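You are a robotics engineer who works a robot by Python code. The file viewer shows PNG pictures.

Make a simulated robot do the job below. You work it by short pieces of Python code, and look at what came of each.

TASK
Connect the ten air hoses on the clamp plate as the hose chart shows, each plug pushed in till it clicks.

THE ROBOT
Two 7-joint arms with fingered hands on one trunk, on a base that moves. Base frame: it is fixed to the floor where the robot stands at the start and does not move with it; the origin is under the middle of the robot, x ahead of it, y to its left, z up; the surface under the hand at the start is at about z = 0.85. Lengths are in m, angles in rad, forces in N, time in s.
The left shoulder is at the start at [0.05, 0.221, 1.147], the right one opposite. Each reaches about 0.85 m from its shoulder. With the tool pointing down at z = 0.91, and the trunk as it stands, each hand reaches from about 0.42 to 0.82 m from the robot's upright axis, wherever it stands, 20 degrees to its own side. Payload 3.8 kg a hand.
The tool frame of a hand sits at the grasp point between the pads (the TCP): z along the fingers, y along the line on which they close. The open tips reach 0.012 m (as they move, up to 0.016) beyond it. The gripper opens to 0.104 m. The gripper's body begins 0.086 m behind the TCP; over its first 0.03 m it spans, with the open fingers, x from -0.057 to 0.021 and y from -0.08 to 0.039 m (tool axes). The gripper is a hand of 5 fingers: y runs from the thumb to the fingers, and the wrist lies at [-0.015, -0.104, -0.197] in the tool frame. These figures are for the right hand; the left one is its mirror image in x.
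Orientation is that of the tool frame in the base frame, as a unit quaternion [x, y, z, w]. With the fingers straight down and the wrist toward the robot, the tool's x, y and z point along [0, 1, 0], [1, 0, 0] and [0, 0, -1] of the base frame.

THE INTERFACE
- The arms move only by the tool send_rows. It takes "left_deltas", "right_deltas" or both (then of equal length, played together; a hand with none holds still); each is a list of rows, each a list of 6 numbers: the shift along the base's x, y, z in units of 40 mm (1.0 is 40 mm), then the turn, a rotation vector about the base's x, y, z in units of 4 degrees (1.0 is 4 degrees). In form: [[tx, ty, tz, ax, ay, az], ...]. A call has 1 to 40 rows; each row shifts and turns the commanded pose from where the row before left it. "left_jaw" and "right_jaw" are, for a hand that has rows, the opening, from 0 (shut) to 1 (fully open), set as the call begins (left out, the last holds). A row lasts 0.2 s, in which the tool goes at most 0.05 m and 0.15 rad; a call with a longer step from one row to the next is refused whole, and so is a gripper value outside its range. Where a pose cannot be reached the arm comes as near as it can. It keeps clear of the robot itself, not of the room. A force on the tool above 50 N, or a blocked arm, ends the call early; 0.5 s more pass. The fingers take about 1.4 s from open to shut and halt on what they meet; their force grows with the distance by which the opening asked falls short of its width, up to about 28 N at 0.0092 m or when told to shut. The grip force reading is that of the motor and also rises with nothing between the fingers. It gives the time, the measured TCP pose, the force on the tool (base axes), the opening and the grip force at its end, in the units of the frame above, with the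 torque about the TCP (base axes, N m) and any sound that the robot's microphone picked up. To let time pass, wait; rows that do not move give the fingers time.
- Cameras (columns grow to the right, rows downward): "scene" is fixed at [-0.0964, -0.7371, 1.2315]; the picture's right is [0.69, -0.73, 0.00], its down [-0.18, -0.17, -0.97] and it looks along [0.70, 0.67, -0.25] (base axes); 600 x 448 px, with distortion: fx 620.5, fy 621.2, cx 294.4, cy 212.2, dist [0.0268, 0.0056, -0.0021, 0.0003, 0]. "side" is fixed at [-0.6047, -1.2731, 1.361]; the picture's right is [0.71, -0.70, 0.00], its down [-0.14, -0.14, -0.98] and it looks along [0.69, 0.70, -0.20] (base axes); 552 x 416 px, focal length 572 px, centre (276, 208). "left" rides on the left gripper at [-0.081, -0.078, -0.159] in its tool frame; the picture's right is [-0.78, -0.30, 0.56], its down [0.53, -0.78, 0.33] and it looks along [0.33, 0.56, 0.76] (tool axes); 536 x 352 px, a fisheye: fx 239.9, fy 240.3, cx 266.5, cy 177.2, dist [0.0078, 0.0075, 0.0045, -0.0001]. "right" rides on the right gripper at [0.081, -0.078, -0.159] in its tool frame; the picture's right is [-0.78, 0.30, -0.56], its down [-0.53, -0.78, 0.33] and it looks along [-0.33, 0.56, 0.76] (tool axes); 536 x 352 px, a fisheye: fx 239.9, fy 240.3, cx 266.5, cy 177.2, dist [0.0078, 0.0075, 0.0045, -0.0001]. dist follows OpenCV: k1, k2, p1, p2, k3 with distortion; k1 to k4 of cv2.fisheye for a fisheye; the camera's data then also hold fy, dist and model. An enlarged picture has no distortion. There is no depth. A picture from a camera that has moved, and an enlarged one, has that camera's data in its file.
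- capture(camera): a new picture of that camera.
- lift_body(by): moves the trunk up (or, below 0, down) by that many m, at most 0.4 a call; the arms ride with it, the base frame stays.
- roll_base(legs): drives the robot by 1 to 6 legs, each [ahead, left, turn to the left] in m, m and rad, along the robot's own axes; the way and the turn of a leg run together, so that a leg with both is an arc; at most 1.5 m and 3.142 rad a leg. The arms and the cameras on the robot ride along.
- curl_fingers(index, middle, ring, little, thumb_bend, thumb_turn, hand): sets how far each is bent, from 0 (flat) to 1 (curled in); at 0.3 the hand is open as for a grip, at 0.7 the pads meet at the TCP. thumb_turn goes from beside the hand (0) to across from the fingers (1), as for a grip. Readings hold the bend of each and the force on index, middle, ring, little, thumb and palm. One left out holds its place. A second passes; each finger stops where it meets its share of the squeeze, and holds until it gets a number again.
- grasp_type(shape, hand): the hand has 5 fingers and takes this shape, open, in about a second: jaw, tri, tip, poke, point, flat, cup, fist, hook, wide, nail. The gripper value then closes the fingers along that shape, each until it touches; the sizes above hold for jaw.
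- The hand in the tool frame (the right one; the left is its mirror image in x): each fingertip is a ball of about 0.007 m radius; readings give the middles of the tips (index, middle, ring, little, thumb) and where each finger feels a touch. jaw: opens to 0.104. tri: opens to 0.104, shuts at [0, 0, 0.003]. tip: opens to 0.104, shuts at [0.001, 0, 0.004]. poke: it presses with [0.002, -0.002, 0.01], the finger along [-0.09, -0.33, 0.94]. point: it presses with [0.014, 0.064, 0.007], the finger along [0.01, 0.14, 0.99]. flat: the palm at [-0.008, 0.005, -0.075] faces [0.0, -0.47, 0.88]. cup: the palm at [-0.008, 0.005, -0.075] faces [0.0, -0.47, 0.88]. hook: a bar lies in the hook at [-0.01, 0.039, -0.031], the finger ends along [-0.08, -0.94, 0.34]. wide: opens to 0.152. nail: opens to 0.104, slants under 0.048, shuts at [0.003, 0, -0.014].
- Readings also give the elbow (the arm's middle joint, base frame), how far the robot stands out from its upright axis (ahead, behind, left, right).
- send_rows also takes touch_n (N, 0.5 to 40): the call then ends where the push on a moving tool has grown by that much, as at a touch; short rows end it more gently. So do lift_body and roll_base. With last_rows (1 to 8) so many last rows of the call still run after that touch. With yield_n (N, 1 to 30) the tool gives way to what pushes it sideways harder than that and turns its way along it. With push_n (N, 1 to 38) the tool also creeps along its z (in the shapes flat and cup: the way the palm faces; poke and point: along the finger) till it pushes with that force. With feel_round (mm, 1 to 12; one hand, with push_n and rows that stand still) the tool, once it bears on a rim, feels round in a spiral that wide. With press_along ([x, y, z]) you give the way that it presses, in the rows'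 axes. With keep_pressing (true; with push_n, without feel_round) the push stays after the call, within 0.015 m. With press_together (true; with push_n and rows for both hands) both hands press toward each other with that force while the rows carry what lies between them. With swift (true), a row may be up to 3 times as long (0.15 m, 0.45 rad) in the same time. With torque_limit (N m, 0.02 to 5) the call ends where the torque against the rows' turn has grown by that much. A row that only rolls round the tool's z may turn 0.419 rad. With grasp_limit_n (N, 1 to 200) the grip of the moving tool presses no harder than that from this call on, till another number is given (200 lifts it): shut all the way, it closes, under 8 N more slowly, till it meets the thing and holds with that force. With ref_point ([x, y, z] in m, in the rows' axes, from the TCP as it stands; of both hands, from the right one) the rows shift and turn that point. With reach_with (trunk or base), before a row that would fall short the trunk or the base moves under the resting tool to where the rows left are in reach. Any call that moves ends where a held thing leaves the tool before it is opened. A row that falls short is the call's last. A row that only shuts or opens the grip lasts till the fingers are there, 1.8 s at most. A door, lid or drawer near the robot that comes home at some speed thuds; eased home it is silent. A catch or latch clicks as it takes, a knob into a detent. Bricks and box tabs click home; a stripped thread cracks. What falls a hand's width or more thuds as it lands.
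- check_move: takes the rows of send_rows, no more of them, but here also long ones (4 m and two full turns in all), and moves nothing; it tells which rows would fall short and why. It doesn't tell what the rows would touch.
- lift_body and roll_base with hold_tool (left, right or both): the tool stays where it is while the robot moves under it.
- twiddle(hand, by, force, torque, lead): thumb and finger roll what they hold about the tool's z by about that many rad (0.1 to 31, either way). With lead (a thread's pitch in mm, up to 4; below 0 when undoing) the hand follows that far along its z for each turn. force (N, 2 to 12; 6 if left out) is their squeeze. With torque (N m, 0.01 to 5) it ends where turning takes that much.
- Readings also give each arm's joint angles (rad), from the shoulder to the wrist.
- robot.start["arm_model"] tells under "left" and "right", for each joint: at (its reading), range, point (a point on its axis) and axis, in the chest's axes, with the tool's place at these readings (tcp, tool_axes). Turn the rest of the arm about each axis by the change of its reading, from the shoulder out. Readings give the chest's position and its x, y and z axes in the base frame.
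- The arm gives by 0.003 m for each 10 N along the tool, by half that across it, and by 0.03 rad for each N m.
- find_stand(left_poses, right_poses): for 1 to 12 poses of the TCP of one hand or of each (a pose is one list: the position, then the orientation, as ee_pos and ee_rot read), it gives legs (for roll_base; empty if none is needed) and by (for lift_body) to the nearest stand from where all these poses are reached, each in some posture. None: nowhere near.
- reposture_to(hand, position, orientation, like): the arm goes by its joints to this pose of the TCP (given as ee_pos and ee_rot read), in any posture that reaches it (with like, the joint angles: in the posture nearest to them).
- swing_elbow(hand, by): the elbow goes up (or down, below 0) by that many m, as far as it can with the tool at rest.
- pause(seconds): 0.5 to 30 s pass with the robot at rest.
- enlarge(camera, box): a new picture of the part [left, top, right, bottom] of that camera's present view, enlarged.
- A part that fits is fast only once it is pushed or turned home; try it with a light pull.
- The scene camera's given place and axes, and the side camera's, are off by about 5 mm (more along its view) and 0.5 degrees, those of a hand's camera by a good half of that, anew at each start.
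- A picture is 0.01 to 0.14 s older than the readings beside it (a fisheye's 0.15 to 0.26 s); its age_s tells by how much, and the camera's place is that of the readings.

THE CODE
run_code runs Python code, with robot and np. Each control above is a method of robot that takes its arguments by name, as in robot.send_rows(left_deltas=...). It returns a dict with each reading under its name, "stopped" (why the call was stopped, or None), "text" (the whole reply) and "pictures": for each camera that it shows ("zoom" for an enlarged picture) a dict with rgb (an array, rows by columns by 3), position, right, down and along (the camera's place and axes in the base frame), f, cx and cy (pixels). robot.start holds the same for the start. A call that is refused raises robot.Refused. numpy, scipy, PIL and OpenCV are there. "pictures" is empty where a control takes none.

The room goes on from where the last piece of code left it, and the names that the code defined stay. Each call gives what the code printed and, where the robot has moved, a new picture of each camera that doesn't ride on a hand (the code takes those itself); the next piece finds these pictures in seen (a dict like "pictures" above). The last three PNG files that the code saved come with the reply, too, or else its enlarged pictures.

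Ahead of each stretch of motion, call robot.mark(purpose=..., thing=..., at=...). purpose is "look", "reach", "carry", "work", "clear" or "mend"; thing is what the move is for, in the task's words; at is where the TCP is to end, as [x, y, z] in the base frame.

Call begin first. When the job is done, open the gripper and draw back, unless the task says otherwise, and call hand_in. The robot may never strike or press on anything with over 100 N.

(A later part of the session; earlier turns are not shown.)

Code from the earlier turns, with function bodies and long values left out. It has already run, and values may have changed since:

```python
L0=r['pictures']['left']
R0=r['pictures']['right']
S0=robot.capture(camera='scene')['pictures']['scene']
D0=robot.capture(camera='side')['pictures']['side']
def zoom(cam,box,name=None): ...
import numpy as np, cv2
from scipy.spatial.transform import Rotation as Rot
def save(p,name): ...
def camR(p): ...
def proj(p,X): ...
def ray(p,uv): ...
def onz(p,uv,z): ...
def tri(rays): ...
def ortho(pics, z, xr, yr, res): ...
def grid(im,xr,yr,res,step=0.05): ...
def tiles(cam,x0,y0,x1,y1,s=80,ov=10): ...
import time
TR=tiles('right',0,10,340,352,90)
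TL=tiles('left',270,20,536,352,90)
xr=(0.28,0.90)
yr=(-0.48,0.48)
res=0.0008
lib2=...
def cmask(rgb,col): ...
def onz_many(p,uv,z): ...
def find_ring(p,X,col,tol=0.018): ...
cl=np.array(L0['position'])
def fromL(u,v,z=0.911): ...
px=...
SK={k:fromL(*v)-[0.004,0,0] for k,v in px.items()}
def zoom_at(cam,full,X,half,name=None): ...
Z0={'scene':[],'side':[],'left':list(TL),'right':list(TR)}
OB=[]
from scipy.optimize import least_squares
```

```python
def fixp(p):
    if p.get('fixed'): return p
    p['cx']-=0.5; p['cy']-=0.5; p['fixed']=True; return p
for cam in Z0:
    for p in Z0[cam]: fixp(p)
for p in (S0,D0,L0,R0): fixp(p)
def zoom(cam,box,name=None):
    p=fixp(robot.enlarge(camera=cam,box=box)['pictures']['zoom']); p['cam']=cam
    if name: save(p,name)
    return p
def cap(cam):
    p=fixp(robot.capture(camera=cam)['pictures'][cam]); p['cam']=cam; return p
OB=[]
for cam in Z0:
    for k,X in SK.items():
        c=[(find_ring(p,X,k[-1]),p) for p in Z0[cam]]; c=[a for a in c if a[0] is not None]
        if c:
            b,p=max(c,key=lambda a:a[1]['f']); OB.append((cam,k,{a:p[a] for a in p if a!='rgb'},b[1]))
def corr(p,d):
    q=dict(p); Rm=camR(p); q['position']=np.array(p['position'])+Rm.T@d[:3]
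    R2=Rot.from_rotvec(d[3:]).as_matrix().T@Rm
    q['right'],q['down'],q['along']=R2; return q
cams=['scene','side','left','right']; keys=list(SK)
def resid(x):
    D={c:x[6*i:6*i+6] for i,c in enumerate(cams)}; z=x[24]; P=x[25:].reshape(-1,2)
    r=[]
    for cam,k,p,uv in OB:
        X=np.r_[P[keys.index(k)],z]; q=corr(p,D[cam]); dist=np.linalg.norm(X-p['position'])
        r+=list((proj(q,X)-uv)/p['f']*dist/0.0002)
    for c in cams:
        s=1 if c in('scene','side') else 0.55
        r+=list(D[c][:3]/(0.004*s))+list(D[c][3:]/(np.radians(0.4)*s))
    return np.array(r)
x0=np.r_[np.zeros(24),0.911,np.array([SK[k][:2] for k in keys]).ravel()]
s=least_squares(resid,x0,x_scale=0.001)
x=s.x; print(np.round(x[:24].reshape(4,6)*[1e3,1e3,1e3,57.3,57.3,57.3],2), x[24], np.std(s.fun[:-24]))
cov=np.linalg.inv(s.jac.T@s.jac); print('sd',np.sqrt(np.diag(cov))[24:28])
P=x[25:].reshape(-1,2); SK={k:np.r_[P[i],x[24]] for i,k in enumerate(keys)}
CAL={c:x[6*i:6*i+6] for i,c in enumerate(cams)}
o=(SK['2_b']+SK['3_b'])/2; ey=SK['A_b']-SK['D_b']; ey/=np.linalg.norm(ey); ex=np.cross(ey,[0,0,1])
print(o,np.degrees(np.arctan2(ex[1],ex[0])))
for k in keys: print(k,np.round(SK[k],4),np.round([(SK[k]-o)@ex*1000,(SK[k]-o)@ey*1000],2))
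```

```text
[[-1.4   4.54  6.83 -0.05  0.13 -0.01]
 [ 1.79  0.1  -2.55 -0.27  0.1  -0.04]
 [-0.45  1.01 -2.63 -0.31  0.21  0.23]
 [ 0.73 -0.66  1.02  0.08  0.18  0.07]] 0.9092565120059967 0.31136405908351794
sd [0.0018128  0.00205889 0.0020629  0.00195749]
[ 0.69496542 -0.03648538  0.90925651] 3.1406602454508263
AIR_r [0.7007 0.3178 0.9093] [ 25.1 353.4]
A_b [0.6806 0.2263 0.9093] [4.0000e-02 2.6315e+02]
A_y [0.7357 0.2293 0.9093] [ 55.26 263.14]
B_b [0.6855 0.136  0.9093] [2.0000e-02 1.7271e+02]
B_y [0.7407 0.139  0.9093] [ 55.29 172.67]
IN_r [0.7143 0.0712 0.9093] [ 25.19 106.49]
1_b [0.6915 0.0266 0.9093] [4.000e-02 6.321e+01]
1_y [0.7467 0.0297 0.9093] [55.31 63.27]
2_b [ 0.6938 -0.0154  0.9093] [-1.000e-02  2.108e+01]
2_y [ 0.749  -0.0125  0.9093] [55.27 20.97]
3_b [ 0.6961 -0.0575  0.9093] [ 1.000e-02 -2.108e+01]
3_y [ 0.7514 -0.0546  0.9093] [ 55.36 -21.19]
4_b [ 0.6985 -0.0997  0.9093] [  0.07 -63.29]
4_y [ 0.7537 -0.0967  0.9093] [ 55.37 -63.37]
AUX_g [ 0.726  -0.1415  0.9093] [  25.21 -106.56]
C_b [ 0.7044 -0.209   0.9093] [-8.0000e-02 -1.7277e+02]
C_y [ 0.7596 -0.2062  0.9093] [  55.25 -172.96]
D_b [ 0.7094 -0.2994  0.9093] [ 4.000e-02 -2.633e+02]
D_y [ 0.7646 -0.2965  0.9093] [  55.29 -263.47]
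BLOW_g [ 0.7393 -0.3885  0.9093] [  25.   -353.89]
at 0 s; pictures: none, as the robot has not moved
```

```python
LOC={'AIR_r':(25,352),'IN_r':(25,106),'AUX_g':(25,-106),'BLOW_g':(25,-352)}
for n,y in zip('AB1234CD',(262,172,63,21,-21,-63,-172,-262)):
    LOC[n+'_b']=(0,y); LOC[n+'_y']=(55,y)
def sock(pl,k):
    c,s_=np.cos(pl[3]),np.sin(pl[3]); a,b=np.array(LOC[k])/1000
    return np.array([pl[0]+c*a-s_*b,pl[1]+s_*a+c*b,pl[2]])
def resid(x):
    D={c:x[6*i:6*i+6] for i,c in enumerate(cams)}; r=[]
    for cam,k,p,uv in OB:
        X=sock(x[24:28],k); q=corr(p,D[cam]); dist=np.linalg.norm(X-p['position'])
        r+=list((proj(q,X)-uv)/p['f']*dist/0.0002)
    for c in cams:
        s=1 if c in('scene','side') else 0.55
        r+=list(D[c][:3]/(0.004*s))+list(D[c][3:]/(np.radians(0.4)*s))
    return np.array(r)
s=least_squares(resid,np.r_[np.zeros(24),0.695,-0.036,0.91,0.055],x_scale=0.001); x=s.x
print(np.round(x[:24].reshape(4,6)*[1e3,1e3,1e3,57.3,57.3,57.3],2), x[24:], np.std(s.fun[:-24]), np.sqrt(np.diag(np.linalg.inv(s.jac.T@s.jac)))[24:])
PL=x[24:].copy(); CAL={c:x[6*i:6*i+6].copy() for i,c in enumerate(cams)}; SK={k:sock(PL,k) for k in LOC}
lib3=r'''
AM=robot.start['arm_model']
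def fk(hand,q,chest,full=False):
    m=AM[hand]; R=np.eye(3); t=np.zeros(3); pts=[]; axs=[]
    for i in range(7):
        a=np.array(m['axis'][i]); a=a/np.linalg.norm(a); p=np.array(m['point'][i])
        pts.append(R@p+t); axs.append(R@a)
        Ri=Rot.from_rotvec(a*(q[i]-m['at'][i])).as_matrix()
        t=R@(p-Ri@p)+t; R=R@Ri
    P=R@np.array(m['tcp'])+t; T=R@np.array(m['tool_axes']).T
    cp,cR=chest
    if full: return cR@P+cp, cR@T, np.array(pts)@cR.T+cp, np.array(axs)@cR.T
    return cR@P+cp, cR@T
def chest_of(r): return np.array(r['chest position']), np.array(r['chest axes']).T
def ik(hand,P,T,q0,chest,it=60,mid=0.0):
    q=np.array(q0,float); rg=np.array(AM[hand]['range'])
    for _ in range(it):
        p,t,pts,axs=fk(hand,q,chest,True)
        e=np.r_[P-p,0.2*Rot.from_matrix(T@t.T).as_rotvec()]
        if np.linalg.norm(e)<2e-4 and _>mid*20: break
        J=np.vstack([np.cross(axs,p-pts).T,0.2*axs.T])
        free=np.ones(7)
        for k in range(3):
            Jf=J*free; Ji=Jf.T@np.linalg.inv(Jf@Jf.T+1e-4*np.eye(6)); dq=Ji@e
            if mid:
                u=(q-rg.mean(1))/(rg[:,1]-rg[:,0])*2
                dq+=(np.diag(free)-Ji@Jf)@(-0.3*u**5)
            bad=((q<=rg[:,0]+1e-6)&(dq<0))|((q>=rg[:,1]-1e-6)&(dq>0))
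            if not bad.any(): break
            free[bad]=0
        dq*=min(1,0.3/max(np.abs(dq).max(),1e-9)); q=np.clip(q+dq,rg[:,0],rg[:,1])
    p,t=fk(hand,q,chest)
    return q,np.linalg.norm(P-p),np.linalg.norm(Rot.from_matrix(T@t.T).as_rotvec())
def Rz(d): return Rot.from_euler('z',d,degrees=True).as_matrix()
def Ry(d): return Rot.from_euler('y',d,degrees=True).as_matrix()
def Rx(d): return Rot.from_euler('x',d,degrees=True).as_matrix()
def Tpick(hand,az,al):
    # plug tip points along azimuth az; tool z is al degrees below the horizontal; index side down
    a=np.radians(al); z=np.array([np.cos(a),0,-np.sin(a)]); y=np.array([0,1.,0])*(1 if hand=='right' else -1)
    return Rz(az)@np.c_[np.cross(y,z),y,z]
def Tins(hand,az,al):
    # plug down; the fingers point along azimuth az, al degrees off the vertical
    return Rz(az+180)@Ry(90)@Tpick(hand,0,al)
'''
open('lib3.py','w').write(lib3); exec(lib3)
st=robot.start; CH=chest_of(st)
for h in('left','right'): print(fk(h,st[h+'_joint angles'],CH))
print(np.round(Tins('right',90,45),2))
rng=np.random.default_rng(0)
def feas(hand,P,T,chest,n=12):
    rg=np.array(AM[hand]['range']); best=None
    for i in range(n):
        q0=np.array(st[hand+'_joint angles']) if i==0 else rg[:,0]+rng.random(7)*(rg[:,1]-rg[:,0])
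        q,e,a=ik(hand,P,T,q0,chest,mid=1)
        if e<0.001 and a<0.01:
            m=np.minimum(q-rg[:,0],rg[:,1]-q).min(); el=fk(hand,q,chest,True)[2][3]
            sc=np.linalg.norm(q-st[hand+'_joint angles'])
            if best is None or sc<best[0]: best=(sc,q,m,el)
    return best
for y in(-0.4,-0.2,0.0,0.15):
    b=feas('right',np.array([0.6,y,0.86]),Tpick('right',0,45),CH); print('pick',y,None if b is None else (np.round(b[1],2),round(b[2],2),np.round(b[3],2)))
for az in(0,45,90,135,180):
  for y in(-0.39,-0.1,0.07):
    b=feas('right',np.array([0.75,y,0.93]),Tins('right',az,45),CH); print('ins',az,y,None if b is None else (np.round(b[1],2),round(b[2],2),np.round(b[3],2)))
```

```text
[[-2.010e+00  4.200e+00  1.003e+01 -3.000e-02  9.000e-02 -1.000e-02]
 [ 7.000e-01 -1.500e-01  4.230e+00 -2.600e-01  9.000e-02 -4.000e-02]
 [ 8.600e-01  4.600e-01 -4.060e+00 -4.300e-01  2.600e-01  2.900e-01]
 [ 9.300e-01  5.100e-01  7.000e-01  5.000e-02  1.300e-01  6.000e-02]] [ 0.69218435 -0.03702614  0.91087669  0.05448917] 0.37127342609208863 [0.00146151 0.00156819 0.00142885 0.00177451]
(array([0.53073233, 0.28120648, 1.18174288]), array([[ 1.59927083e-04,  1.00000773e+00, -1.78237460e-03],
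       [ 9.99999668e-01, -1.81384585e-04,  1.13810624e-03],
       [ 1.11748311e-03, -1.78288207e-03, -1.00000715e+00]]))
(array([ 0.4805715 , -0.13313875,  1.17237192]), array([[ 6.39620705e-04,  9.99994811e-01, -3.15675111e-04],
       [ 9.99999213e-01, -7.26854785e-04, -1.07311703e-03],
       [-1.08843413e-03, -3.14875202e-04, -9.99994484e-01]]))
[[ 0.    1.    0.  ]
 [ 0.71 -0.    0.71]
 [ 0.71  0.   -0.71]]
pick -0.4 (array([ 0.52,  0.82, -0.04,  1.32,  1.6 , -1.2 , -2.08]), np.float64(0.8), array([ 0.15, -0.43,  0.97]))
pick -0.2 (array([ 0.71,  0.92, -0.67,  1.72,  1.42, -0.74, -1.49]), np.float64(0.79), array([ 0.17, -0.44,  1.  ]))
pick 0.0 (array([ 1.22,  0.63, -1.34,  1.69,  0.87, -0.6 , -0.67]), np.float64(0.83), array([ 0.28, -0.37,  1.03]))
pick 0.15 (array([ 1.31,  0.19, -1.45,  1.38,  0.68, -0.65, -0.41]), np.float64(0.59), array([ 0.32, -0.25,  1.03]))
ins 0 -0.39 (array([ 1.38,  0.68, -1.26,  1.09,  0.35, -1.25,  2.4 ]), np.float64(0.6), array([ 0.29, -0.38,  1.08]))
ins 0 -0.1 (array([ 1.29, -0.09, -0.89,  0.73, -0.2 , -1.53,  2.44]), np.float64(0.31), array([ 0.32, -0.17,  1.05]))
ins 0 0.07 None
ins 45 -0.39 (array([ 1.07,  0.77, -0.65,  1.06,  0.88, -0.73,  1.14]), np.float64(1.03), array([ 0.24, -0.41,  1.03]))
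ins 45 -0.1 (array([ 1.1 ,  0.35, -0.83,  1.27,  0.24, -1.04,  1.77]), np.float64(0.75), array([ 0.29, -0.3 ,  1.  ]))
ins 45 0.07 (array([ 1.29, -0.06, -1.04,  0.88,  0.13, -1.04,  2.02]), np.float64(0.34), array([ 0.32, -0.18,  1.04]))
ins 90 -0.39 None
ins 90 -0.1 (array([ 1.28,  0.29, -0.68,  0.7 ,  1.35, -0.89,  0.25]), np.float64(0.67), array([ 0.32, -0.29,  1.05]))
ins 90 0.07 (array([ 1.42, -0.04, -0.94,  0.45,  1.35, -0.68,  0.44]), np.float64(0.36), array([ 0.33, -0.19,  1.08]))
ins 135 -0.39 None
ins 135 -0.1 None
ins 135 0.07 None
ins 180 -0.39 None
ins 180 -0.1 None
ins 180 0.07 None
at 0 s; pictures: none, as the robot has not moved
```

```python
a=zoom('scene',[60,0,300,130],'a.png'); b=zoom('side',[135,60,295,180],'b.png'); c=zoom('scene',[440,315,530,375],'c.png')
```

```text
at 0 s; pictures: a.png, b.png, c.png
```

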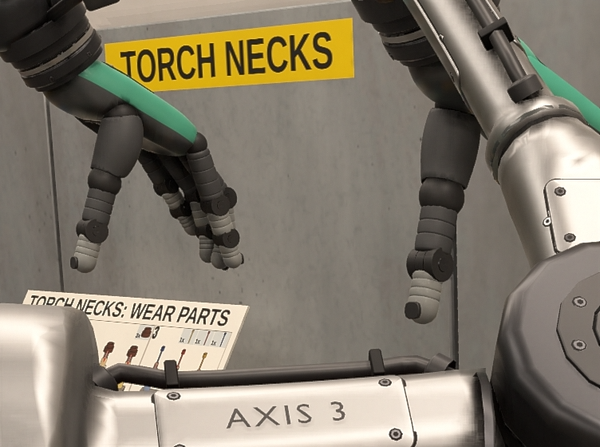

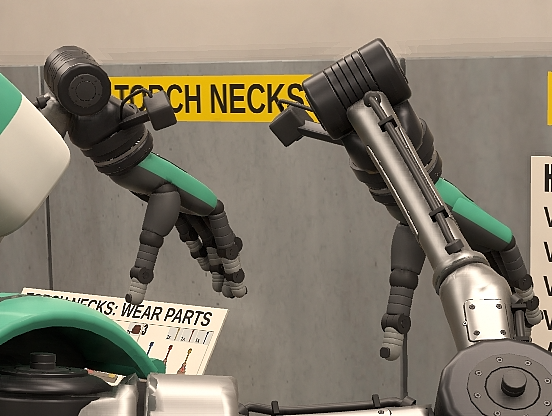

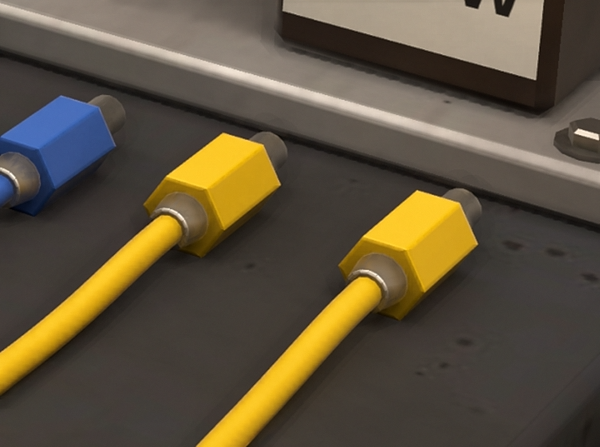

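```python
robot.mark(purpose='reach',thing='plug of a blue hose',at=[0.61,-0.345,0.86])
r=robot.grasp_type(shape='tip',hand='right'); print(r['text'])
a=zoom('scene',[170,0,330,120],'a.png'); b=zoom('side',[205,70,315,160],'b.png'); c=cap('right'); save(c,'c.png')
```

```text
t: 0.9
left_ee_pos: [0.5316, 0.2803, 1.1825]
left_ee_rot: [0.707, 0.707, -0.001, 0.0]
left_wrist_force: [0.0, -0.4, 0.3]
left_ft_torque: [-0.01, 0.03, -0.01]
left_finger_gap: 0.104
left_grip_force: 0.0
left_shape: jaw
left_bend: [0.3, 0.3, 0.3, 0.3, 0.3, 0.97]
left_finger forces: [0.0, 0.1, 0.0, 0.0, 0.1, 0.0]
left_fingertips: [[-0.0057, 0.0581, 0.0034], [0.0104, 0.0596, 0.0038], [0.0285, 0.0598, -0.0005], [0.0429, 0.057, -0.0186], [0.0001, -0.0595, 0.0011]]
left_joint angles: [1.431, 0.731, -0.412, 1.726, 0.937, -2.011, 0.454]
left_elbow: [0.2709, 0.4075, 1.1128]
right_ee_pos: [0.4811, -0.134, 1.1713]
right_ee_rot: [0.708, 0.707, 0.001, 0.0]
right_wrist_force: [-0.7, -0.3, 0.2]
right_ft_torque: [-0.01, 0.01, 0.04]
right_finger_gap: 0.1032
right_grip_force: 0.0
right_shape: tip
right_bend: [0.31, 0.9, 0.92, 0.92, 0.3, 0.97]
right_finger forces: [0.1, 0.0, 0.0, 0.0, 0.1, 0.0]
right_fingertips: [[0.0002, 0.0577, 0.0031], [-0.0092, -0.0034, -0.0418], [-0.0257, -0.0078, -0.0507], [-0.0368, -0.0086, -0.0555], [-0.0006, -0.0591, 0.0017]]
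right_joint angles: [1.641, 0.648, -0.782, 1.934, 1.114, -2.011, 0.956]
right_elbow: [0.2973, -0.3826, 1.1516]
trunk travel left (down, up): [-0.225, 0.231]
robot x, y, heading: [0.0037, -0.0025, 0.002]
stands out: [0.608, 0.317, 0.485, 0.458]
chest position: [0.0107, 0.0011, 1.1517]
chest axes: [[0.99, 0.0, -0.141], [0.0, 1.0, 0.0], [0.141, 0.0, 0.99]]
at 1 s; pictures: scene, side, a.png, b.png, c.png
```

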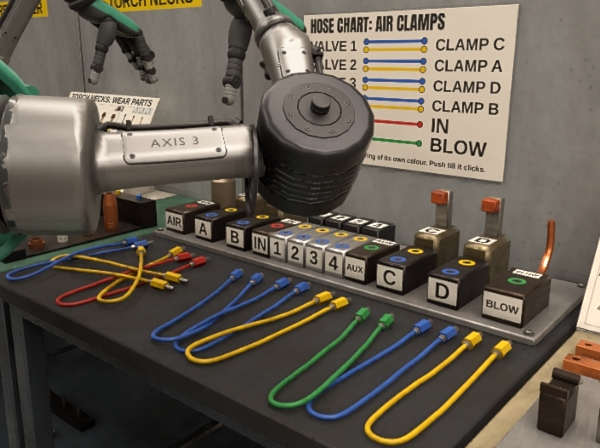

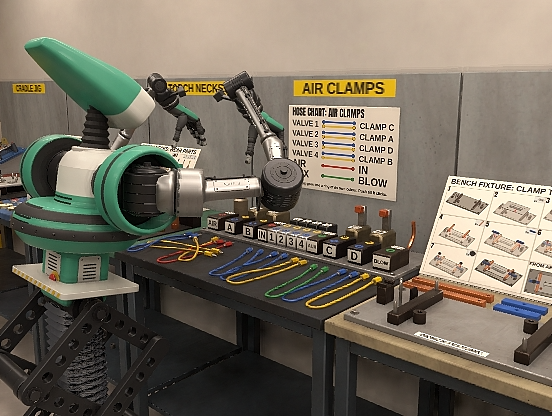

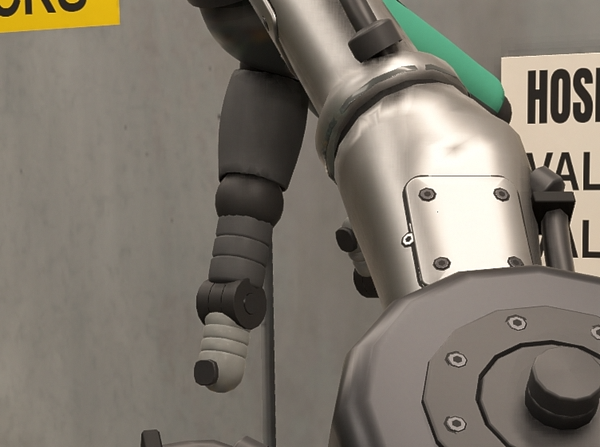

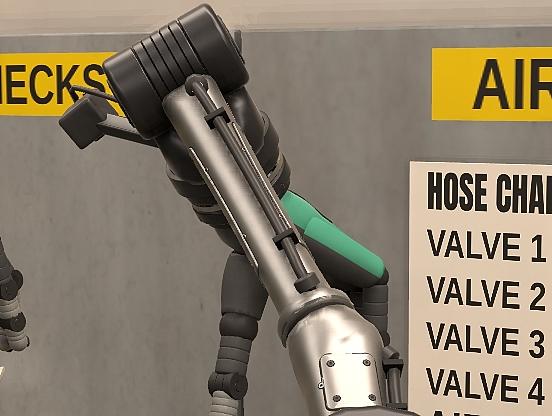

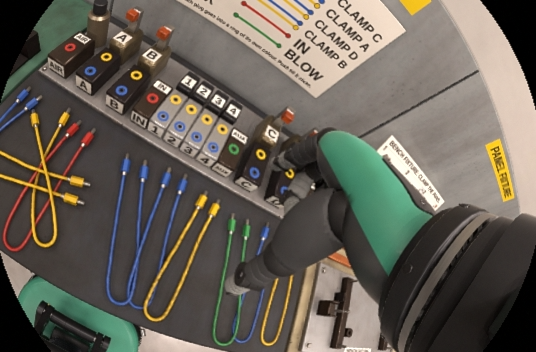

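```python
lib4=r'''
def C(p): return corr(p,CAL[p['cam']])
PD=dict(Rc=0.0092,L=0.028,nl=0.016,nr=0.004)
def plug_frame(ax,roll=0):
    ax=np.asarray(ax,float); ax=ax/np.linalg.norm(ax)
    u=np.cross([0,0,1.],ax)
    if np.linalg.norm(u)<0.5: u=np.cross([1.,0,0],ax)
    u/=np.linalg.norm(u); v=np.cross(ax,u)
    return ax,np.cos(roll)*u+np.sin(roll)*v,-np.sin(roll)*u+np.cos(roll)*v
def hexpts(c,ax,roll=0,Rc=None,L=None):
    Rc=Rc or PD['Rc']; L=L or PD['L']; ax,u,v=plug_frame(ax,roll); a=np.arange(6)*np.pi/3
    ring=Rc*(np.cos(a)[:,None]*u+np.sin(a)[:,None]*v)
    return np.r_[c+ring+ax*L/2,c+ring-ax*L/2]
def draw_plug(im,q,c,ax,roll=0,col=(255,0,255)):
    def ln(a,b): cv2.line(im,tuple(np.round(a*16).astype(int)),tuple(np.round(b*16).astype(int)),col,1,cv2.LINE_AA,4)
    U=proj(q,hexpts(c,ax,roll))
    for i in range(6): ln(U[i],U[(i+1)%6]); ln(U[6+i],U[6+(i+1)%6]); ln(U[i],U[6+i])
    ax,u,v=plug_frame(ax); a=np.arange(16)*np.pi/8
    V=proj(q,c+ax*(PD['L']/2+PD['nl'])+PD['nr']*(np.cos(a)[:,None]*u+np.sin(a)[:,None]*v))
    for i in range(16): ln(V[i],V[(i+1)%16])
    return im
def sdist(U,pts):
    hull=cv2.convexHull(U.astype(np.float32),returnPoints=False).ravel(); H=U[hull]
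    e=np.roll(H,-1,0)-H; n=np.c_[e[:,1],-e[:,0]]; n/=np.linalg.norm(n,axis=1)[:,None]+1e-12
    n*=np.sign(((H-H.mean(0))*n).sum(1))[:,None]
    return (pts@n.T-(H*n).sum(1)).max(1)
def blob_edge(p,q,X,col,rad=0.02):
    sc=p['f']/((np.asarray(X)-q['position'])@q['along']); m=cmask(p['rgb'],col)
    m=cv2.morphologyEx(m,cv2.MORPH_CLOSE,np.ones((3,3),np.uint8))
    k=int(0.0095*sc)|1; o=cv2.morphologyEx(m,cv2.MORPH_OPEN,cv2.getStructuringElement(cv2.MORPH_ELLIPSE,(k,k)))
    n,lab,stt,cen=cv2.connectedComponentsWithStats(o); u=proj(q,X)
    if n<2: return None
    d=np.linalg.norm(cen[1:]-u,axis=1); i=d.argmin()+1
    if d.min()>rad*sc: return None
    k2=int(0.005*sc)|1; reg=cv2.dilate((lab==i).astype(np.uint8),cv2.getStructuringElement(cv2.MORPH_ELLIPSE,(k2,k2)))&m
    cs,_=cv2.findContours(reg,cv2.RETR_EXTERNAL,cv2.CHAIN_APPROX_NONE); c=max(cs,key=len)[:,0,:].astype(float)
    h,w=m.shape
    if c[:,0].min()<1 or c[:,1].min()<1 or c[:,0].max()>w-2 or c[:,1].max()>h-2: return None
    return c,sc,cen[i]
def azel(az,el=0): a,e=np.radians(az),np.radians(el); return np.array([np.cos(a)*np.cos(e),np.sin(a)*np.cos(e),np.sin(e)])
def fit_lying(pics,X,az,col,z=None,dims=False,rad=0.02):
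    E=[]
    for p in pics:
        q=C(p); b=blob_edge(p,q,X,col,rad)
        if b is not None: E.append((q,)+b)
    if not E: return None
    X=np.array(X,float); X0=onz(E[0][0],E[0][3],X[2])
    def f(x):
        H=hexpts(x[:3],azel(x[3]*1000,x[4]*1000),x[5]*17,*(x[6:8] if dims else (None,None))); r=[]
        for q,c,sc,_ in E: r.append((sdist(proj(q,H),c)+0.5)/sc/0.0003/np.sqrt(len(c)/40))
        r.append([(x[2]-X[2])/(0.004 if z is None else z),x[4]/0.002,x[5]/0.004])
        return np.concatenate(r)
    s=least_squares(f,np.r_[X0,az/1000,0,0,[PD['Rc'],PD['L']] if dims else []],loss='soft_l1',x_scale=0.001,diff_step=None)
    x=s.x; return dict(c=x[:3],az=x[3]*1000,el=x[4]*1000,roll=x[5]*17,n=len(E),rms=np.sqrt(np.mean(s.fun**2)),dims=x[6:])
'''
open('lib4.py','w').write(lib4); exec(lib4)
for p,cn in((S0,'scene'),(D0,'side'),(L0,'left'),(R0,'right')): p['cam']=cn
for cn in Z0:
    for p in Z0[cn]: p['cam']=cn
for X,az,col in[((0.60,-0.172,0.858),0,'y'),((0.592,-0.223,0.858),10,'g'),((0.576,0.037,0.858),25,'b'),((0.578,0.14,0.858),3,'r')]:
    ps=[zoom_at('scene',C(S0),X,37),zoom_at('right',C(R0),X,22),zoom_at('left',C(L0),X,22)]
    f=fit_lying(ps,X,az,col,dims=True); print(f)
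ims=[draw_plug(p['rgb'].copy(),C(p),f['c'],azel(f['az'],f['el']),f['roll']) for p in ps]
for i,im in enumerate(ims): save(im,'abc'[i]+'.png')
```

```text
{'c': array([ 0.59811317, -0.17456982,  0.85745032]), 'az': np.float64(-1.5979442821388503), 'el': np.float64(0.34121085973656573), 'roll': np.float64(0.019204633557270947), 'n': 3, 'rms': np.float64(2.0037582867833925), 'dims': array([0.00796133, 0.02365512])}
{'c': array([ 0.58666095, -0.22606539,  0.85735707]), 'az': np.float64(15.842638801122016), 'el': np.float64(-0.8276466649719988), 'roll': np.float64(-0.01300740127517842), 'n': 3, 'rms': np.float64(2.069256611880258), 'dims': array([0.0079118 , 0.02497121])}
{'c': array([0.57374091, 0.03489286, 0.85691607]), 'az': np.float64(24.950635705706745), 'el': np.float64(0.05277632190148857), 'roll': np.float64(0.01920486495625729), 'n': 3, 'rms': np.float64(1.9645877218224752), 'dims': array([0.00822054, 0.02486262])}
{'c': array([0.57469872, 0.13775674, 0.85728408]), 'az': np.float64(5.465187613298526), 'el': np.float64(-0.20113004616865895), 'roll': np.float64(0.03486742452707503), 'n': 3, 'rms': np.float64(2.1347351575105455), 'dims': array([0.00810801, 0.02291672])}
at 1 s; pictures: a.png, b.png, c.png
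```

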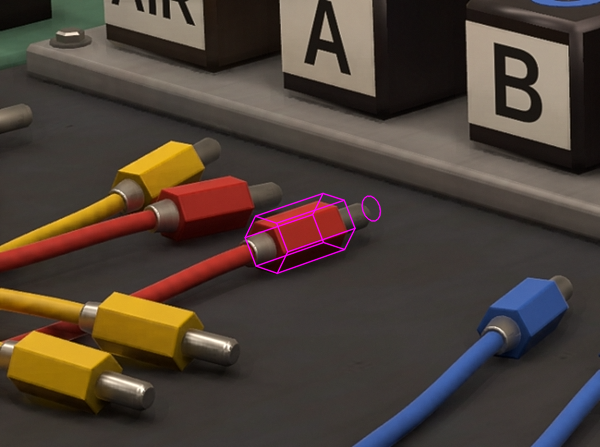

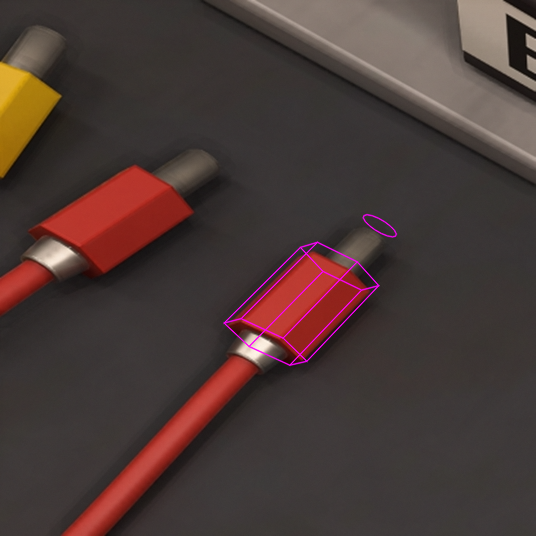

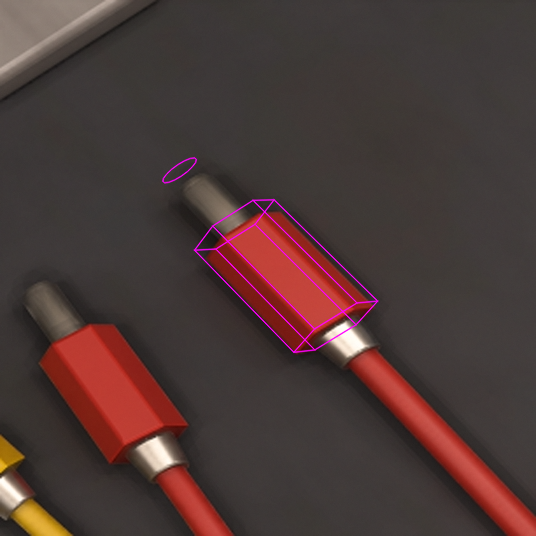

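```python
def cmask(rgb,col):
    h=cv2.cvtColor(rgb,cv2.COLOR_RGB2HSV).astype(int); H,S,V=h[...,0],h[...,1],h[...,2]
    if col=='b': m=(H>100)&(H<125)&(S>85)&(V>42)
    if col=='y': m=(H>16)&(H<34)&(S>135)&(V>55)
    if col=='r': m=((H<8)|(H>172))&(S>135)&(V>50)
    if col=='g': m=(H>50)&(H<85)&(S>85)&(V>35)
    return m.astype(np.uint8)
PD.update(Rc=0.0081,L=0.025,nl=0.015,nr=0.0037)
X=(0.575,0.138,0.857)
f=fit_lying(ps,X,5,'r',dims=True); print(f)
f=fit_lying(ps[1:],X,5,'r',dims=True); print(f)
ims=[draw_plug(p['rgb'].copy(),C(p),f['c'],azel(f['az'],f['el']),f['roll']) for p in ps]
for i,im in enumerate(ims): save(im,'abc'[i]+'.png')
```

```text
{'c': array([0.57436941, 0.13775985, 0.85713956]), 'az': np.float64(5.762788523410863), 'el': np.float64(-1.4817369640030724), 'roll': np.float64(0.016560275502365888), 'n': 3, 'rms': np.float64(1.9715562978568195), 'dims': array([0.00829483, 0.0236804 ])}
{'c': array([0.57448028, 0.13790489, 0.85616126]), 'az': np.float64(4.345163360531888), 'el': np.float64(2.317321786127533), 'roll': np.float64(0.006450970370954813), 'n': 2, 'rms': np.float64(0.8320063741293456), 'dims': array([0.00864176, 0.02427246])}
at 1 s; pictures: a.png, b.png, c.png
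```

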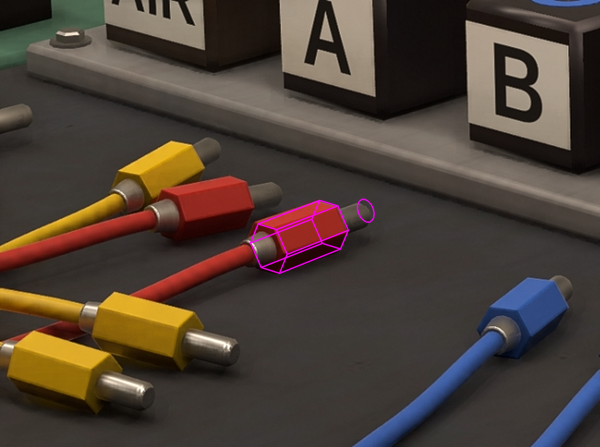

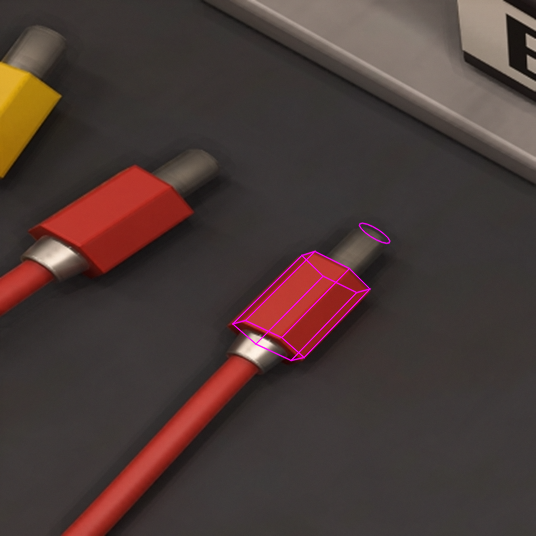

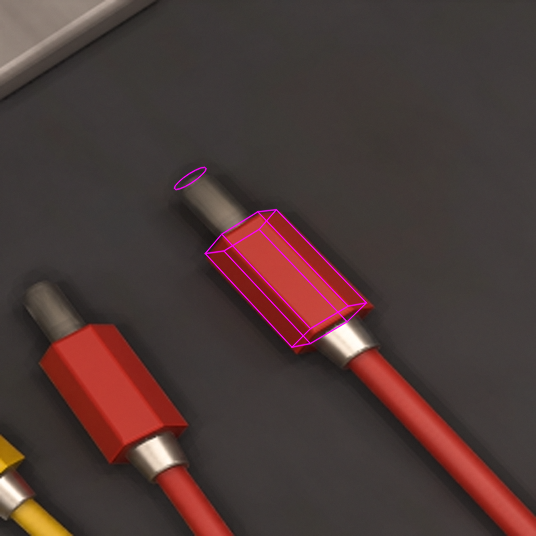

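```python
PD.update(Rc=0.0086,L=0.026,nl=0.014,nr=0.0037)
_be=blob_edge
def blob_edge(p,q,X,col,rad=0.02,hull=True):
    b=_be(p,q,X,col,rad)
    if b is None or not hull: return b
    H=cv2.convexHull(b[0].astype(np.float32))[:,0,:]; pts=[]
    for a_,b_ in zip(H,np.roll(H,-1,0)):
        n=max(1,int(np.linalg.norm(b_-a_))); pts+=[a_+(b_-a_)*i/n for i in range(n)]
    return np.array(pts,float),b[1],b[2]
f=fit_lying(ps,X,5,'r',dims=True); print(f)
lib5=r'''
from scipy.spatial.transform import Slerp
G0=np.array([0.0005,0,0.004])
def Gp(hand): return G0*[1 if hand=='right' else -1,1,1]
ST={}
def upd(r):
    ST.update({k:v for k,v in r.items() if k not in('pictures',)}); return r
def pose(hand): return np.array(ST[hand+'_ee_pos']),Rot.from_quat(ST[hand+'_ee_rot']).as_matrix()
def tcp_for(hand,G,T): return np.asarray(G,float)-T@Gp(hand)
def plan(hand,wps,v=0.035,w=0.125,blend=0.03,start=None,ease=True,nmin=1):
    # wps: list of (P,T); corners are rounded, speed is eased at both ends
    P0,T0=start if start is not None else pose(hand)
    Ps=[P0]+[np.asarray(a[0],float) for a in wps]; Ts=[T0]+[a[1] for a in wps]
    Rs=Rot.from_matrix(np.array(Ts))
    d=[max(np.linalg.norm(Ps[i+1]-Ps[i])/(wps[i][2] if len(wps[i])>2 else v),(Rs[i+1]*Rs[i].inv()).magnitude()/w,1e-3) for i in range(len(wps))]
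    s=np.r_[0,np.cumsum(d)]; tot=s[-1]
    k=2.0 if (ease and tot>1.5) else 0.0      # smoothing window in rows
    n=max(nmin,int(np.ceil(tot+k-1e-6))); sc=tot/(n-k); sl=Slerp(s,Rs); out=[]
    for i in range(1,n+1):
        u=np.clip((i-np.linspace(0,k,9))*sc,0,tot)
        P=np.mean([np.interp(u,s,np.array(Ps)[:,j]) for j in range(3)],axis=1); out.append((P,sl(u).mean().as_matrix()))
    return out,(P0,T0)
def to_rows(pl):
    poses,(P,T)=pl; rows=[]
    for P1,T1 in poses:
        rows.append(list((P1-P)/0.04)+list(np.degrees(Rot.from_matrix(T1@T.T).as_rotvec())/4)); P,T=P1,T1
    return [[float(a) for a in r] for r in rows]
def brief(r,hand):
    ks=['ee_pos','wrist_force','ft_torque','finger_gap','grip_force']
    s=' '.join('%s=%s'%(k,r.get(hand+'_'+k)) for k in ks)
    known=set(robot.start.keys())
    ex={k:v for k,v in r.items() if k not in known}
    print('t=%s'%r.get('t'),s,'STOP:%s'%r['stopped'] if r.get('stopped') else '',ex if ex else '')
def send(hand,rows,jaw=None,quiet=False,**kw):
    a={hand+'_deltas':rows}
    if jaw is not None: a[hand+'_jaw']=float(jaw)
    r=upd(robot.send_rows(**a,**kw))
    if not quiet: brief(r,hand)
    return r
def check(hand,rows): return robot.check_move(**{hand+'_deltas':rows})['text']
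def simpath(hand,pl):
    q=np.array(ST[hand+'_joint angles']); ch=chest_of(ST); out=[]
    for P,T in pl[0]:
        q,e,a=ik(hand,P,T,q,ch,mid=0); pts=fk(hand,q,ch,True)[2]; out.append((q,e,a,pts))
    return out
'''
open('lib5.py','w').write(lib5); exec(lib5)
upd(r)
S1=cap('scene'); D1=cap('side')
PLG={}
for n,X,col in[('b4L',(0.61,-0.312,0.857),'b'),('b4R',(0.61,-0.35,0.857),'b'),('y4L',(0.61,-0.385,0.857),'y'),('y4R',(0.61,-0.42,0.857),'y')]:
    pp=[zoom_at('scene',C(S1),X,37),zoom_at('side',C(D1),X,34)]
    PLG[n]=fit_lying(pp,X,0,col,z=0.0005); print(n,PLG[n])
im=pp[0]['rgb'].copy()
for n,f in PLG.items(): draw_plug(im,C(pp[0]),f['c'],azel(f['az'],f['el']),f['roll'])
save(im,'a.png')
T=Tpick('right',0,42); pl=plan('right',[(tcp_for('right',[0.58,-0.35,0.92],T),T)]); rows=to_rows(pl); print(len(rows),check('right',rows))
for o in simpath('right',pl)[::4]: print(np.round(o[0],2),round(o[1],4),np.round(o[3][3],2))
```

```text
{'c': array([0.57388435, 0.13771296, 0.85721847]), 'az': np.float64(5.687973155614021), 'el': np.float64(-2.2426552719782893), 'roll': np.float64(0.0193006990250446), 'n': 3, 'rms': np.float64(1.5971014782888049), 'dims': array([0.00839247, 0.02480077])}
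b4L {'c': array([ 0.61425395, -0.31209199,  0.85850764]), 'az': np.float64(20.384458640491857), 'el': np.float64(-15.48930989989847), 'roll': np.float64(0.18686128270526017), 'n': 2, 'rms': np.float64(1.4383703971281265), 'dims': array([], dtype=float64)}
b4R {'c': array([ 0.62012627, -0.34873465,  0.85807523]), 'az': np.float64(20.076897289936962), 'el': np.float64(-16.014506690354622), 'roll': np.float64(0.20624479539760376), 'n': 2, 'rms': np.float64(1.4523461714395471), 'dims': array([], dtype=float64)}
y4L {'c': array([ 0.62501418, -0.38262004,  0.85861186]), 'az': np.float64(15.952273666948136), 'el': np.float64(-14.197057013327159), 'roll': np.float64(0.0879490617436606), 'n': 2, 'rms': np.float64(1.0026920526840035), 'dims': array([], dtype=float64)}
y4R {'c': array([ 0.62904867, -0.42178787,  0.85780739]), 'az': np.float64(14.820522873156133), 'el': np.float64(-15.611665398038982), 'roll': np.float64(0.08107051046986775), 'n': 2, 'rms': np.float64(0.9006260384796808), 'dims': array([], dtype=float64)}
16 every row is in reach
right fingertips at the last pose, as now bent (base frame): [[0.579, -0.292, 0.922], [0.552, -0.353, 0.96], [0.556, -0.357, 0.978], [0.561, -0.358, 0.99], [0.579, -0.408, 0.924]]
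[ 1.62  0.68 -0.78  1.96  1.11 -1.98  0.92] 0.0 [ 0.29 -0.39  1.14]
[ 1.34  1.   -0.72  2.13  1.09 -1.54  0.41] 0.0 [ 0.22 -0.46  1.1 ]
[ 1.02  1.33 -0.68  2.12  1.25 -0.93 -0.25] 0.0 [ 0.13 -0.5   1.11]
[ 0.82  1.42 -0.72  1.87  1.85 -0.62 -1.4 ] 0.0002 [ 0.11 -0.51  1.11]
at 1 s; pictures: scene, side, a.png
```

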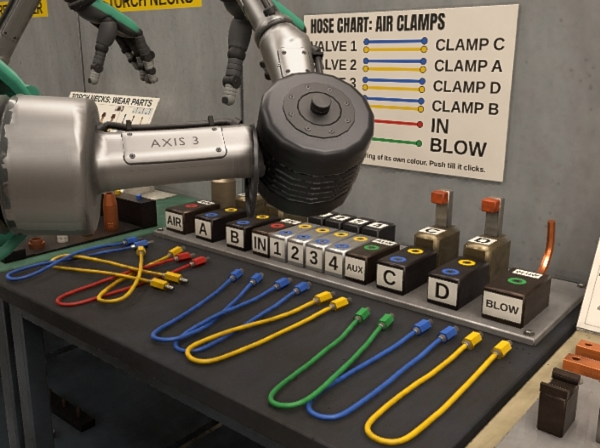

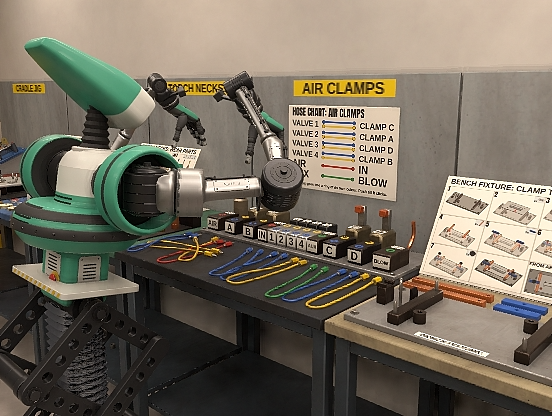

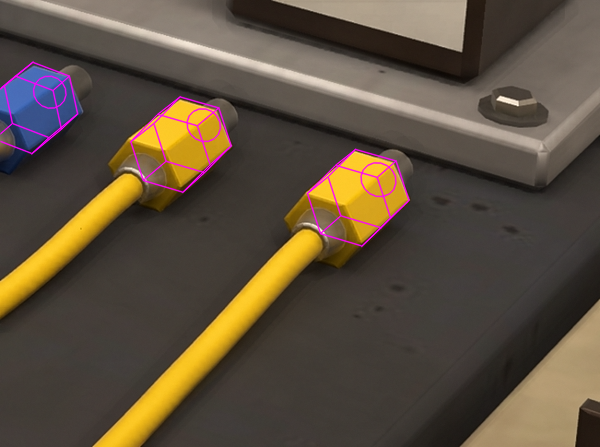

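```python
lib6=r'''
def cylpts(c,ax,s0,s1,r0,r1,n=14):
    ax,u,v=plug_frame(ax); a=np.arange(n)*2*np.pi/n; ring=np.cos(a)[:,None]*u+np.sin(a)[:,None]*v
    return np.r_[c+ax*s0+r0*ring,c+ax*s1+r1*ring]
def sig(x): return 1/(1+np.exp(np.clip(-x,-30,30)))
def prep_view(p,X,col,rad=0.03,occ=None,stepmm=0.3):
    q=C(p) if 'cam' in p else p
    dep=(np.asarray(X)-q['position'])@q['along']; sc=p['f']/dep; u=proj(q,X); h,w=p['rgb'].shape[:2]
    m=cv2.GaussianBlur(cmask(p['rgb'],col).astype(np.float32),(0,0),0.8)
    stp=max(1,int(stepmm*1e-3*sc)); yy,xx=np.mgrid[0:h:stp,0:w:stp]; pts=np.c_[xx.ravel(),yy.ravel()].astype(float)
    o,d=q['position'],None
    dirs=np.c_[(pts[:,0]-q['cx'])/q['f'],(pts[:,1]-q['cy'])/q['f'],np.ones(len(pts))]@camR(q); dirs/=np.linalg.norm(dirs,axis=1)[:,None]
    keep=np.linalg.norm(np.cross(np.asarray(X)-o,dirs),axis=1)<rad
    mv=m[yy.ravel(),xx.ravel()]
    if occ:
        for a,b,rr in occ:
            for t in np.linspace(0,1,8):
                keep&=~((np.linalg.norm(np.cross(a+(b-a)*t-o,dirs),axis=1)<rr)&(mv<0.5))
    return dict(q=q,sc=sc,pts=pts[keep],m=mv[keep],area=(stp/sc*1000)**2)
def render_res(V,c,ax,roll,soft,dims=None,pts=None,m=None,win=1.0):
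    q=V['q']; pts=V['pts'] if pts is None else pts; m=V['m'] if m is None else m; s=soft*V['sc']
    Rc,L=dims if dims is not None else (PD['Rc'],PD['L'])
    hx=sig(-sdist(proj(q,hexpts(c,ax,roll,Rc,L)),pts)/s)
    dz=(q['position']-c)@ax
    if dz<-L/2: hx=hx*sig(sdist(proj(q,cylpts(c,ax,-L/2,-L/2-0.007,0.0052,0.0042)),pts)/s)
    elif dz>L/2: hx=hx*sig(sdist(proj(q,cylpts(c,ax,L/2,L/2+PD['nl'],PD['nr'],PD['nr'])),pts)/s)
    wt=sig(sdist(proj(q,cylpts(c,ax,-L/2-0.006,-L/2-0.05,0.0042,0.008)),pts)/s)
    e=(hx-m)*wt
    return np.where(e>0,e*win,e)
def fit_plug(views,c0,ax0,roll0=0,prior=None,dims=False,softs=(0.0015,0.0005,0.0002),win=1.0):
    ax0=np.asarray(ax0,float); _,u,v=plug_frame(ax0)
    def unpack(x):
        a=ax0+u*x[3]*50+v*x[4]*50; return x[:3],a/np.linalg.norm(a),x[5]*100
    x=np.r_[c0,0,0,roll0/100,[PD['Rc'],PD['L']] if dims else []]
    for soft in softs:
        sel=[]
        c,a,ro=unpack(x)
        for V in views:
            sd=sdist(proj(V['q'],hexpts(c,a,ro)),V['pts'])/V['sc']; k=(sd<soft*4+0.0015)
            sel.append((V['pts'][k],V['m'][k]))
        def f(x):
            c,a,ro=unpack(x)
            r=[render_res(V,c,a,ro,soft,x[6:8] if dims else None,*sl,win=win)*np.sqrt(V['area']) for V,sl in zip(views,sel)]
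            if prior: r.append(np.asarray(prior(c,a,ro),float))
            return np.concatenate(r)
        def jac(x):
            f0=f(x); return np.array([(f(x+np.eye(len(x))[i]*2e-5)-f0)/2e-5 for i in range(len(x))]).T
        s=least_squares(f,x,jac,x_scale=0.001,max_nfev=25,xtol=1e-5,ftol=1e-4); x=s.x
    c,a,ro=unpack(x)
    return dict(c=c,ax=a,roll=ro,az=np.degrees(np.arctan2(a[1],a[0])),el=np.degrees(np.arcsin(a[2])),cost=2*s.cost/len(views),dims=x[6:])
ZT=0.8575
def fit_lying(pics,X,az,col,z=0.0005,el=2.0,dims=False,occ=None):
    X=np.array(X,float)
    V=[prep_view(p,X,col,occ=occ) for p in pics]
    pr=lambda c,a,ro:[(c[2]-X[2])/z,np.degrees(a[2])/el,ro/0.05]
    return fit_plug(V,X,azel(az),0,pr,dims=dims,softs=(0.002,0.0007,0.0002))
def show(f,n=''): print(n,np.round(f['c'],4),'az %.1f el %.1f roll %.0f cost %.1f'%(f['az'],f['el'],np.degrees(f['roll']),f['cost']),np.round(f['dims'],4) if len(f['dims']) else '')
def overlay(p,fs):
    im=p['rgb'].copy()
    for f in (fs if isinstance(fs,list) else [fs]): draw_plug(im,C(p),f['c'],f['ax'],f['roll'])
    return im
def sheet(ims,name,h=450):
    ims=[cv2.resize(i,(int(i.shape[1]*h/i.shape[0]),h),interpolation=cv2.INTER_AREA if i.shape[0]>h else cv2.INTER_CUBIC) for i in [(a['rgb'] if isinstance(a,dict) else a) for a in ims]]
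    save(np.hstack(ims),name)
'''
open('lib6.py','w').write(lib6); exec(lib6)
t=time.time()
f=fit_lying(ps,(0.575,0.138,0.857),5,'r',z=0.005,dims=True); show(f); print(time.time()-t)
sheet([overlay(p,f) for p in ps],'b.png')
for n,X,col in[('b4L',(0.61,-0.312,ZT),'b'),('b4R',(0.613,-0.35,ZT),'b'),('y4L',(0.618,-0.385,ZT),'y'),('y4R',(0.62,-0.424,ZT),'y')]:
    pp=[zoom_at('scene',C(S1),X,37)]
    PLG[n]=fit_lying(pp,X,0,col,dims=True); show(PLG[n],n)
save(overlay(pp[0],list(PLG.values())),'a.png')
```

```text
[0.5734 0.1378 0.8567] az 4.8 el 0.6 roll 1 cost 34.9 [0.0084 0.026 ]
8.085806131362915
b4L [ 0.6102 -0.3115  0.8575] az 3.8 el 0.2 roll 1 cost 12.8 [0.0078 0.027 ]
b4R [ 0.6146 -0.3489  0.8575] az 3.8 el 0.2 roll 1 cost 11.8 [0.0079 0.0267]
y4L [ 0.621  -0.382   0.8575] az 2.8 el 0.5 roll 0 cost 14.0 [0.0083 0.0264]
y4R [ 0.623  -0.4219  0.8575] az 2.3 el 0.7 roll -0 cost 11.0 [0.0084 0.0257]
at 1 s; pictures: b.png, a.png
```

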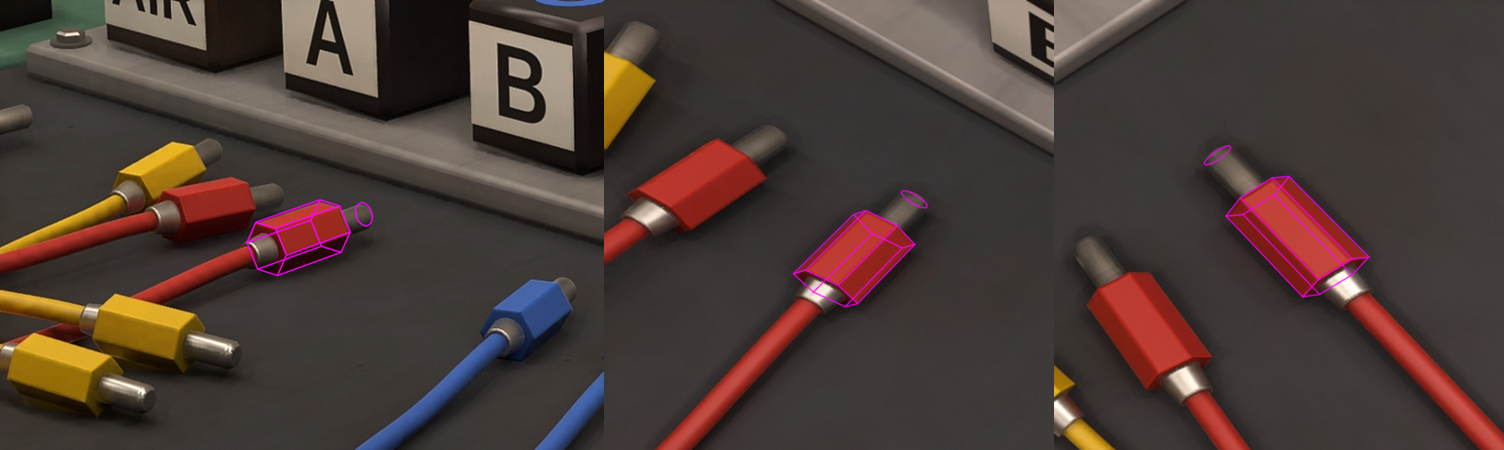

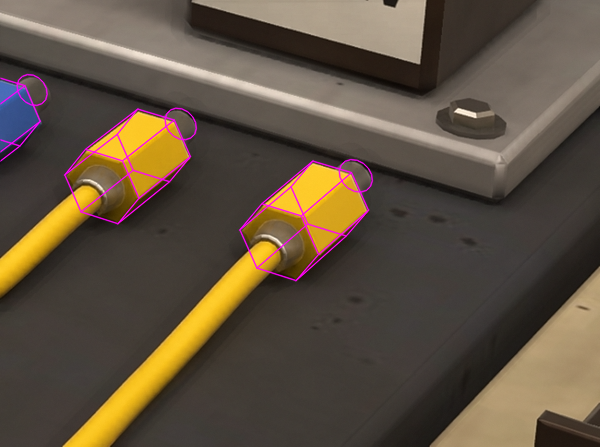

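```python
PD.update(Rc=0.0082,L=0.026,nl=0.014,nr=0.0035); ZT=0.857
G={'b1L':((0.562,0.338),5,'b'),'b1R':((0.562,0.30),-8,'b'),'y2a':((0.539,0.267),58,'y'),'y2b':((0.58,0.212),15,'y'),'rL':((0.573,0.178),0,'r'),'rR':((0.574,0.138),5,'r'),
   'y1a':((0.492,0.097),-72,'y'),'y1b':((0.459,0.09),-75,'y'),'b2L':((0.574,0.035),25,'b'),'b3L':((0.587,-0.004),25,'b'),'b2R':((0.60,-0.052),10,'b'),'b3R':((0.608,-0.088),10,'b'),
   'y3L':((0.599,-0.141),-2,'y'),'y3R':((0.598,-0.174),-2,'y'),'gL':((0.587,-0.226),15,'g'),'gR':((0.592,-0.265),15,'g')}
R1=cap('right'); L1=cap('left')
for n,(xy,az,col) in G.items():
    X=np.r_[xy,ZT]; pp=[zoom_at('right',C(R1),X,20),zoom_at('left',C(L1),X,20)]
    PLG[n]=fit_lying(pp,X,az,col,z=0.003,el=4); show(PLG[n],n)
a=zoom_at('right',C(R1),[0.38,-0.09,0.855],40); b=zoom_at('right',C(R1),[0.39,-0.31,0.855],40); c=zoom_at('left',C(L1),[0.46,0.17,0.855],40); d=zoom_at('left',C(L1),[0.42,0.31,0.855],35)
sheet([a,b],'a.png',536); sheet([c,d],'b.png',536)
```

```text
b1L [0.5596 0.338  0.8584] az 7.3 el -0.5 roll -0 cost 14.4 
b1R [0.5589 0.3017 0.8585] az -9.6 el 4.1 roll 2 cost 6.9 
y2a [0.536  0.2654 0.8573] az 57.5 el 0.6 roll 1 cost 19.0 
y2b [0.5763 0.2116 0.8581] az 14.2 el 6.6 roll 4 cost 17.2 
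rL [0.5694 0.1785 0.8573] az -0.8 el -1.8 roll 4 cost 12.7 
rR [0.5736 0.1377 0.8561] az 4.7 el 1.5 roll 2 cost 14.6 
y1a [0.49   0.0984 0.8587] az -68.3 el -3.6 roll 5 cost 27.1 
y1b [0.4555 0.0887 0.8583] az -73.0 el -3.1 roll 4 cost 21.3 
b2L [0.5734 0.0346 0.8561] az 24.4 el 0.6 roll -3 cost 11.3 
b3L [ 0.5835 -0.005   0.8561] az 25.0 el 0.5 roll -4 cost 8.8 
b2R [ 0.5983 -0.0512  0.8561] az 10.4 el 1.0 roll -4 cost 9.4 
b3R [ 0.6058 -0.0883  0.8564] az 10.7 el 1.1 roll 2 cost 9.2 
y3L [ 0.5985 -0.1413  0.8569] az 0.0 el 2.4 roll 1 cost 12.5 
y3R [ 0.5969 -0.1746  0.8572] az 0.1 el 2.7 roll -0 cost 16.8 
gL [ 0.5858 -0.2254  0.8586] az 16.0 el -0.2 roll -4 cost 9.8 
gR [ 0.5913 -0.2631  0.8587] az 14.7 el 0.2 roll -6 cost 12.5
at 1 s; pictures: a.png, b.png
```

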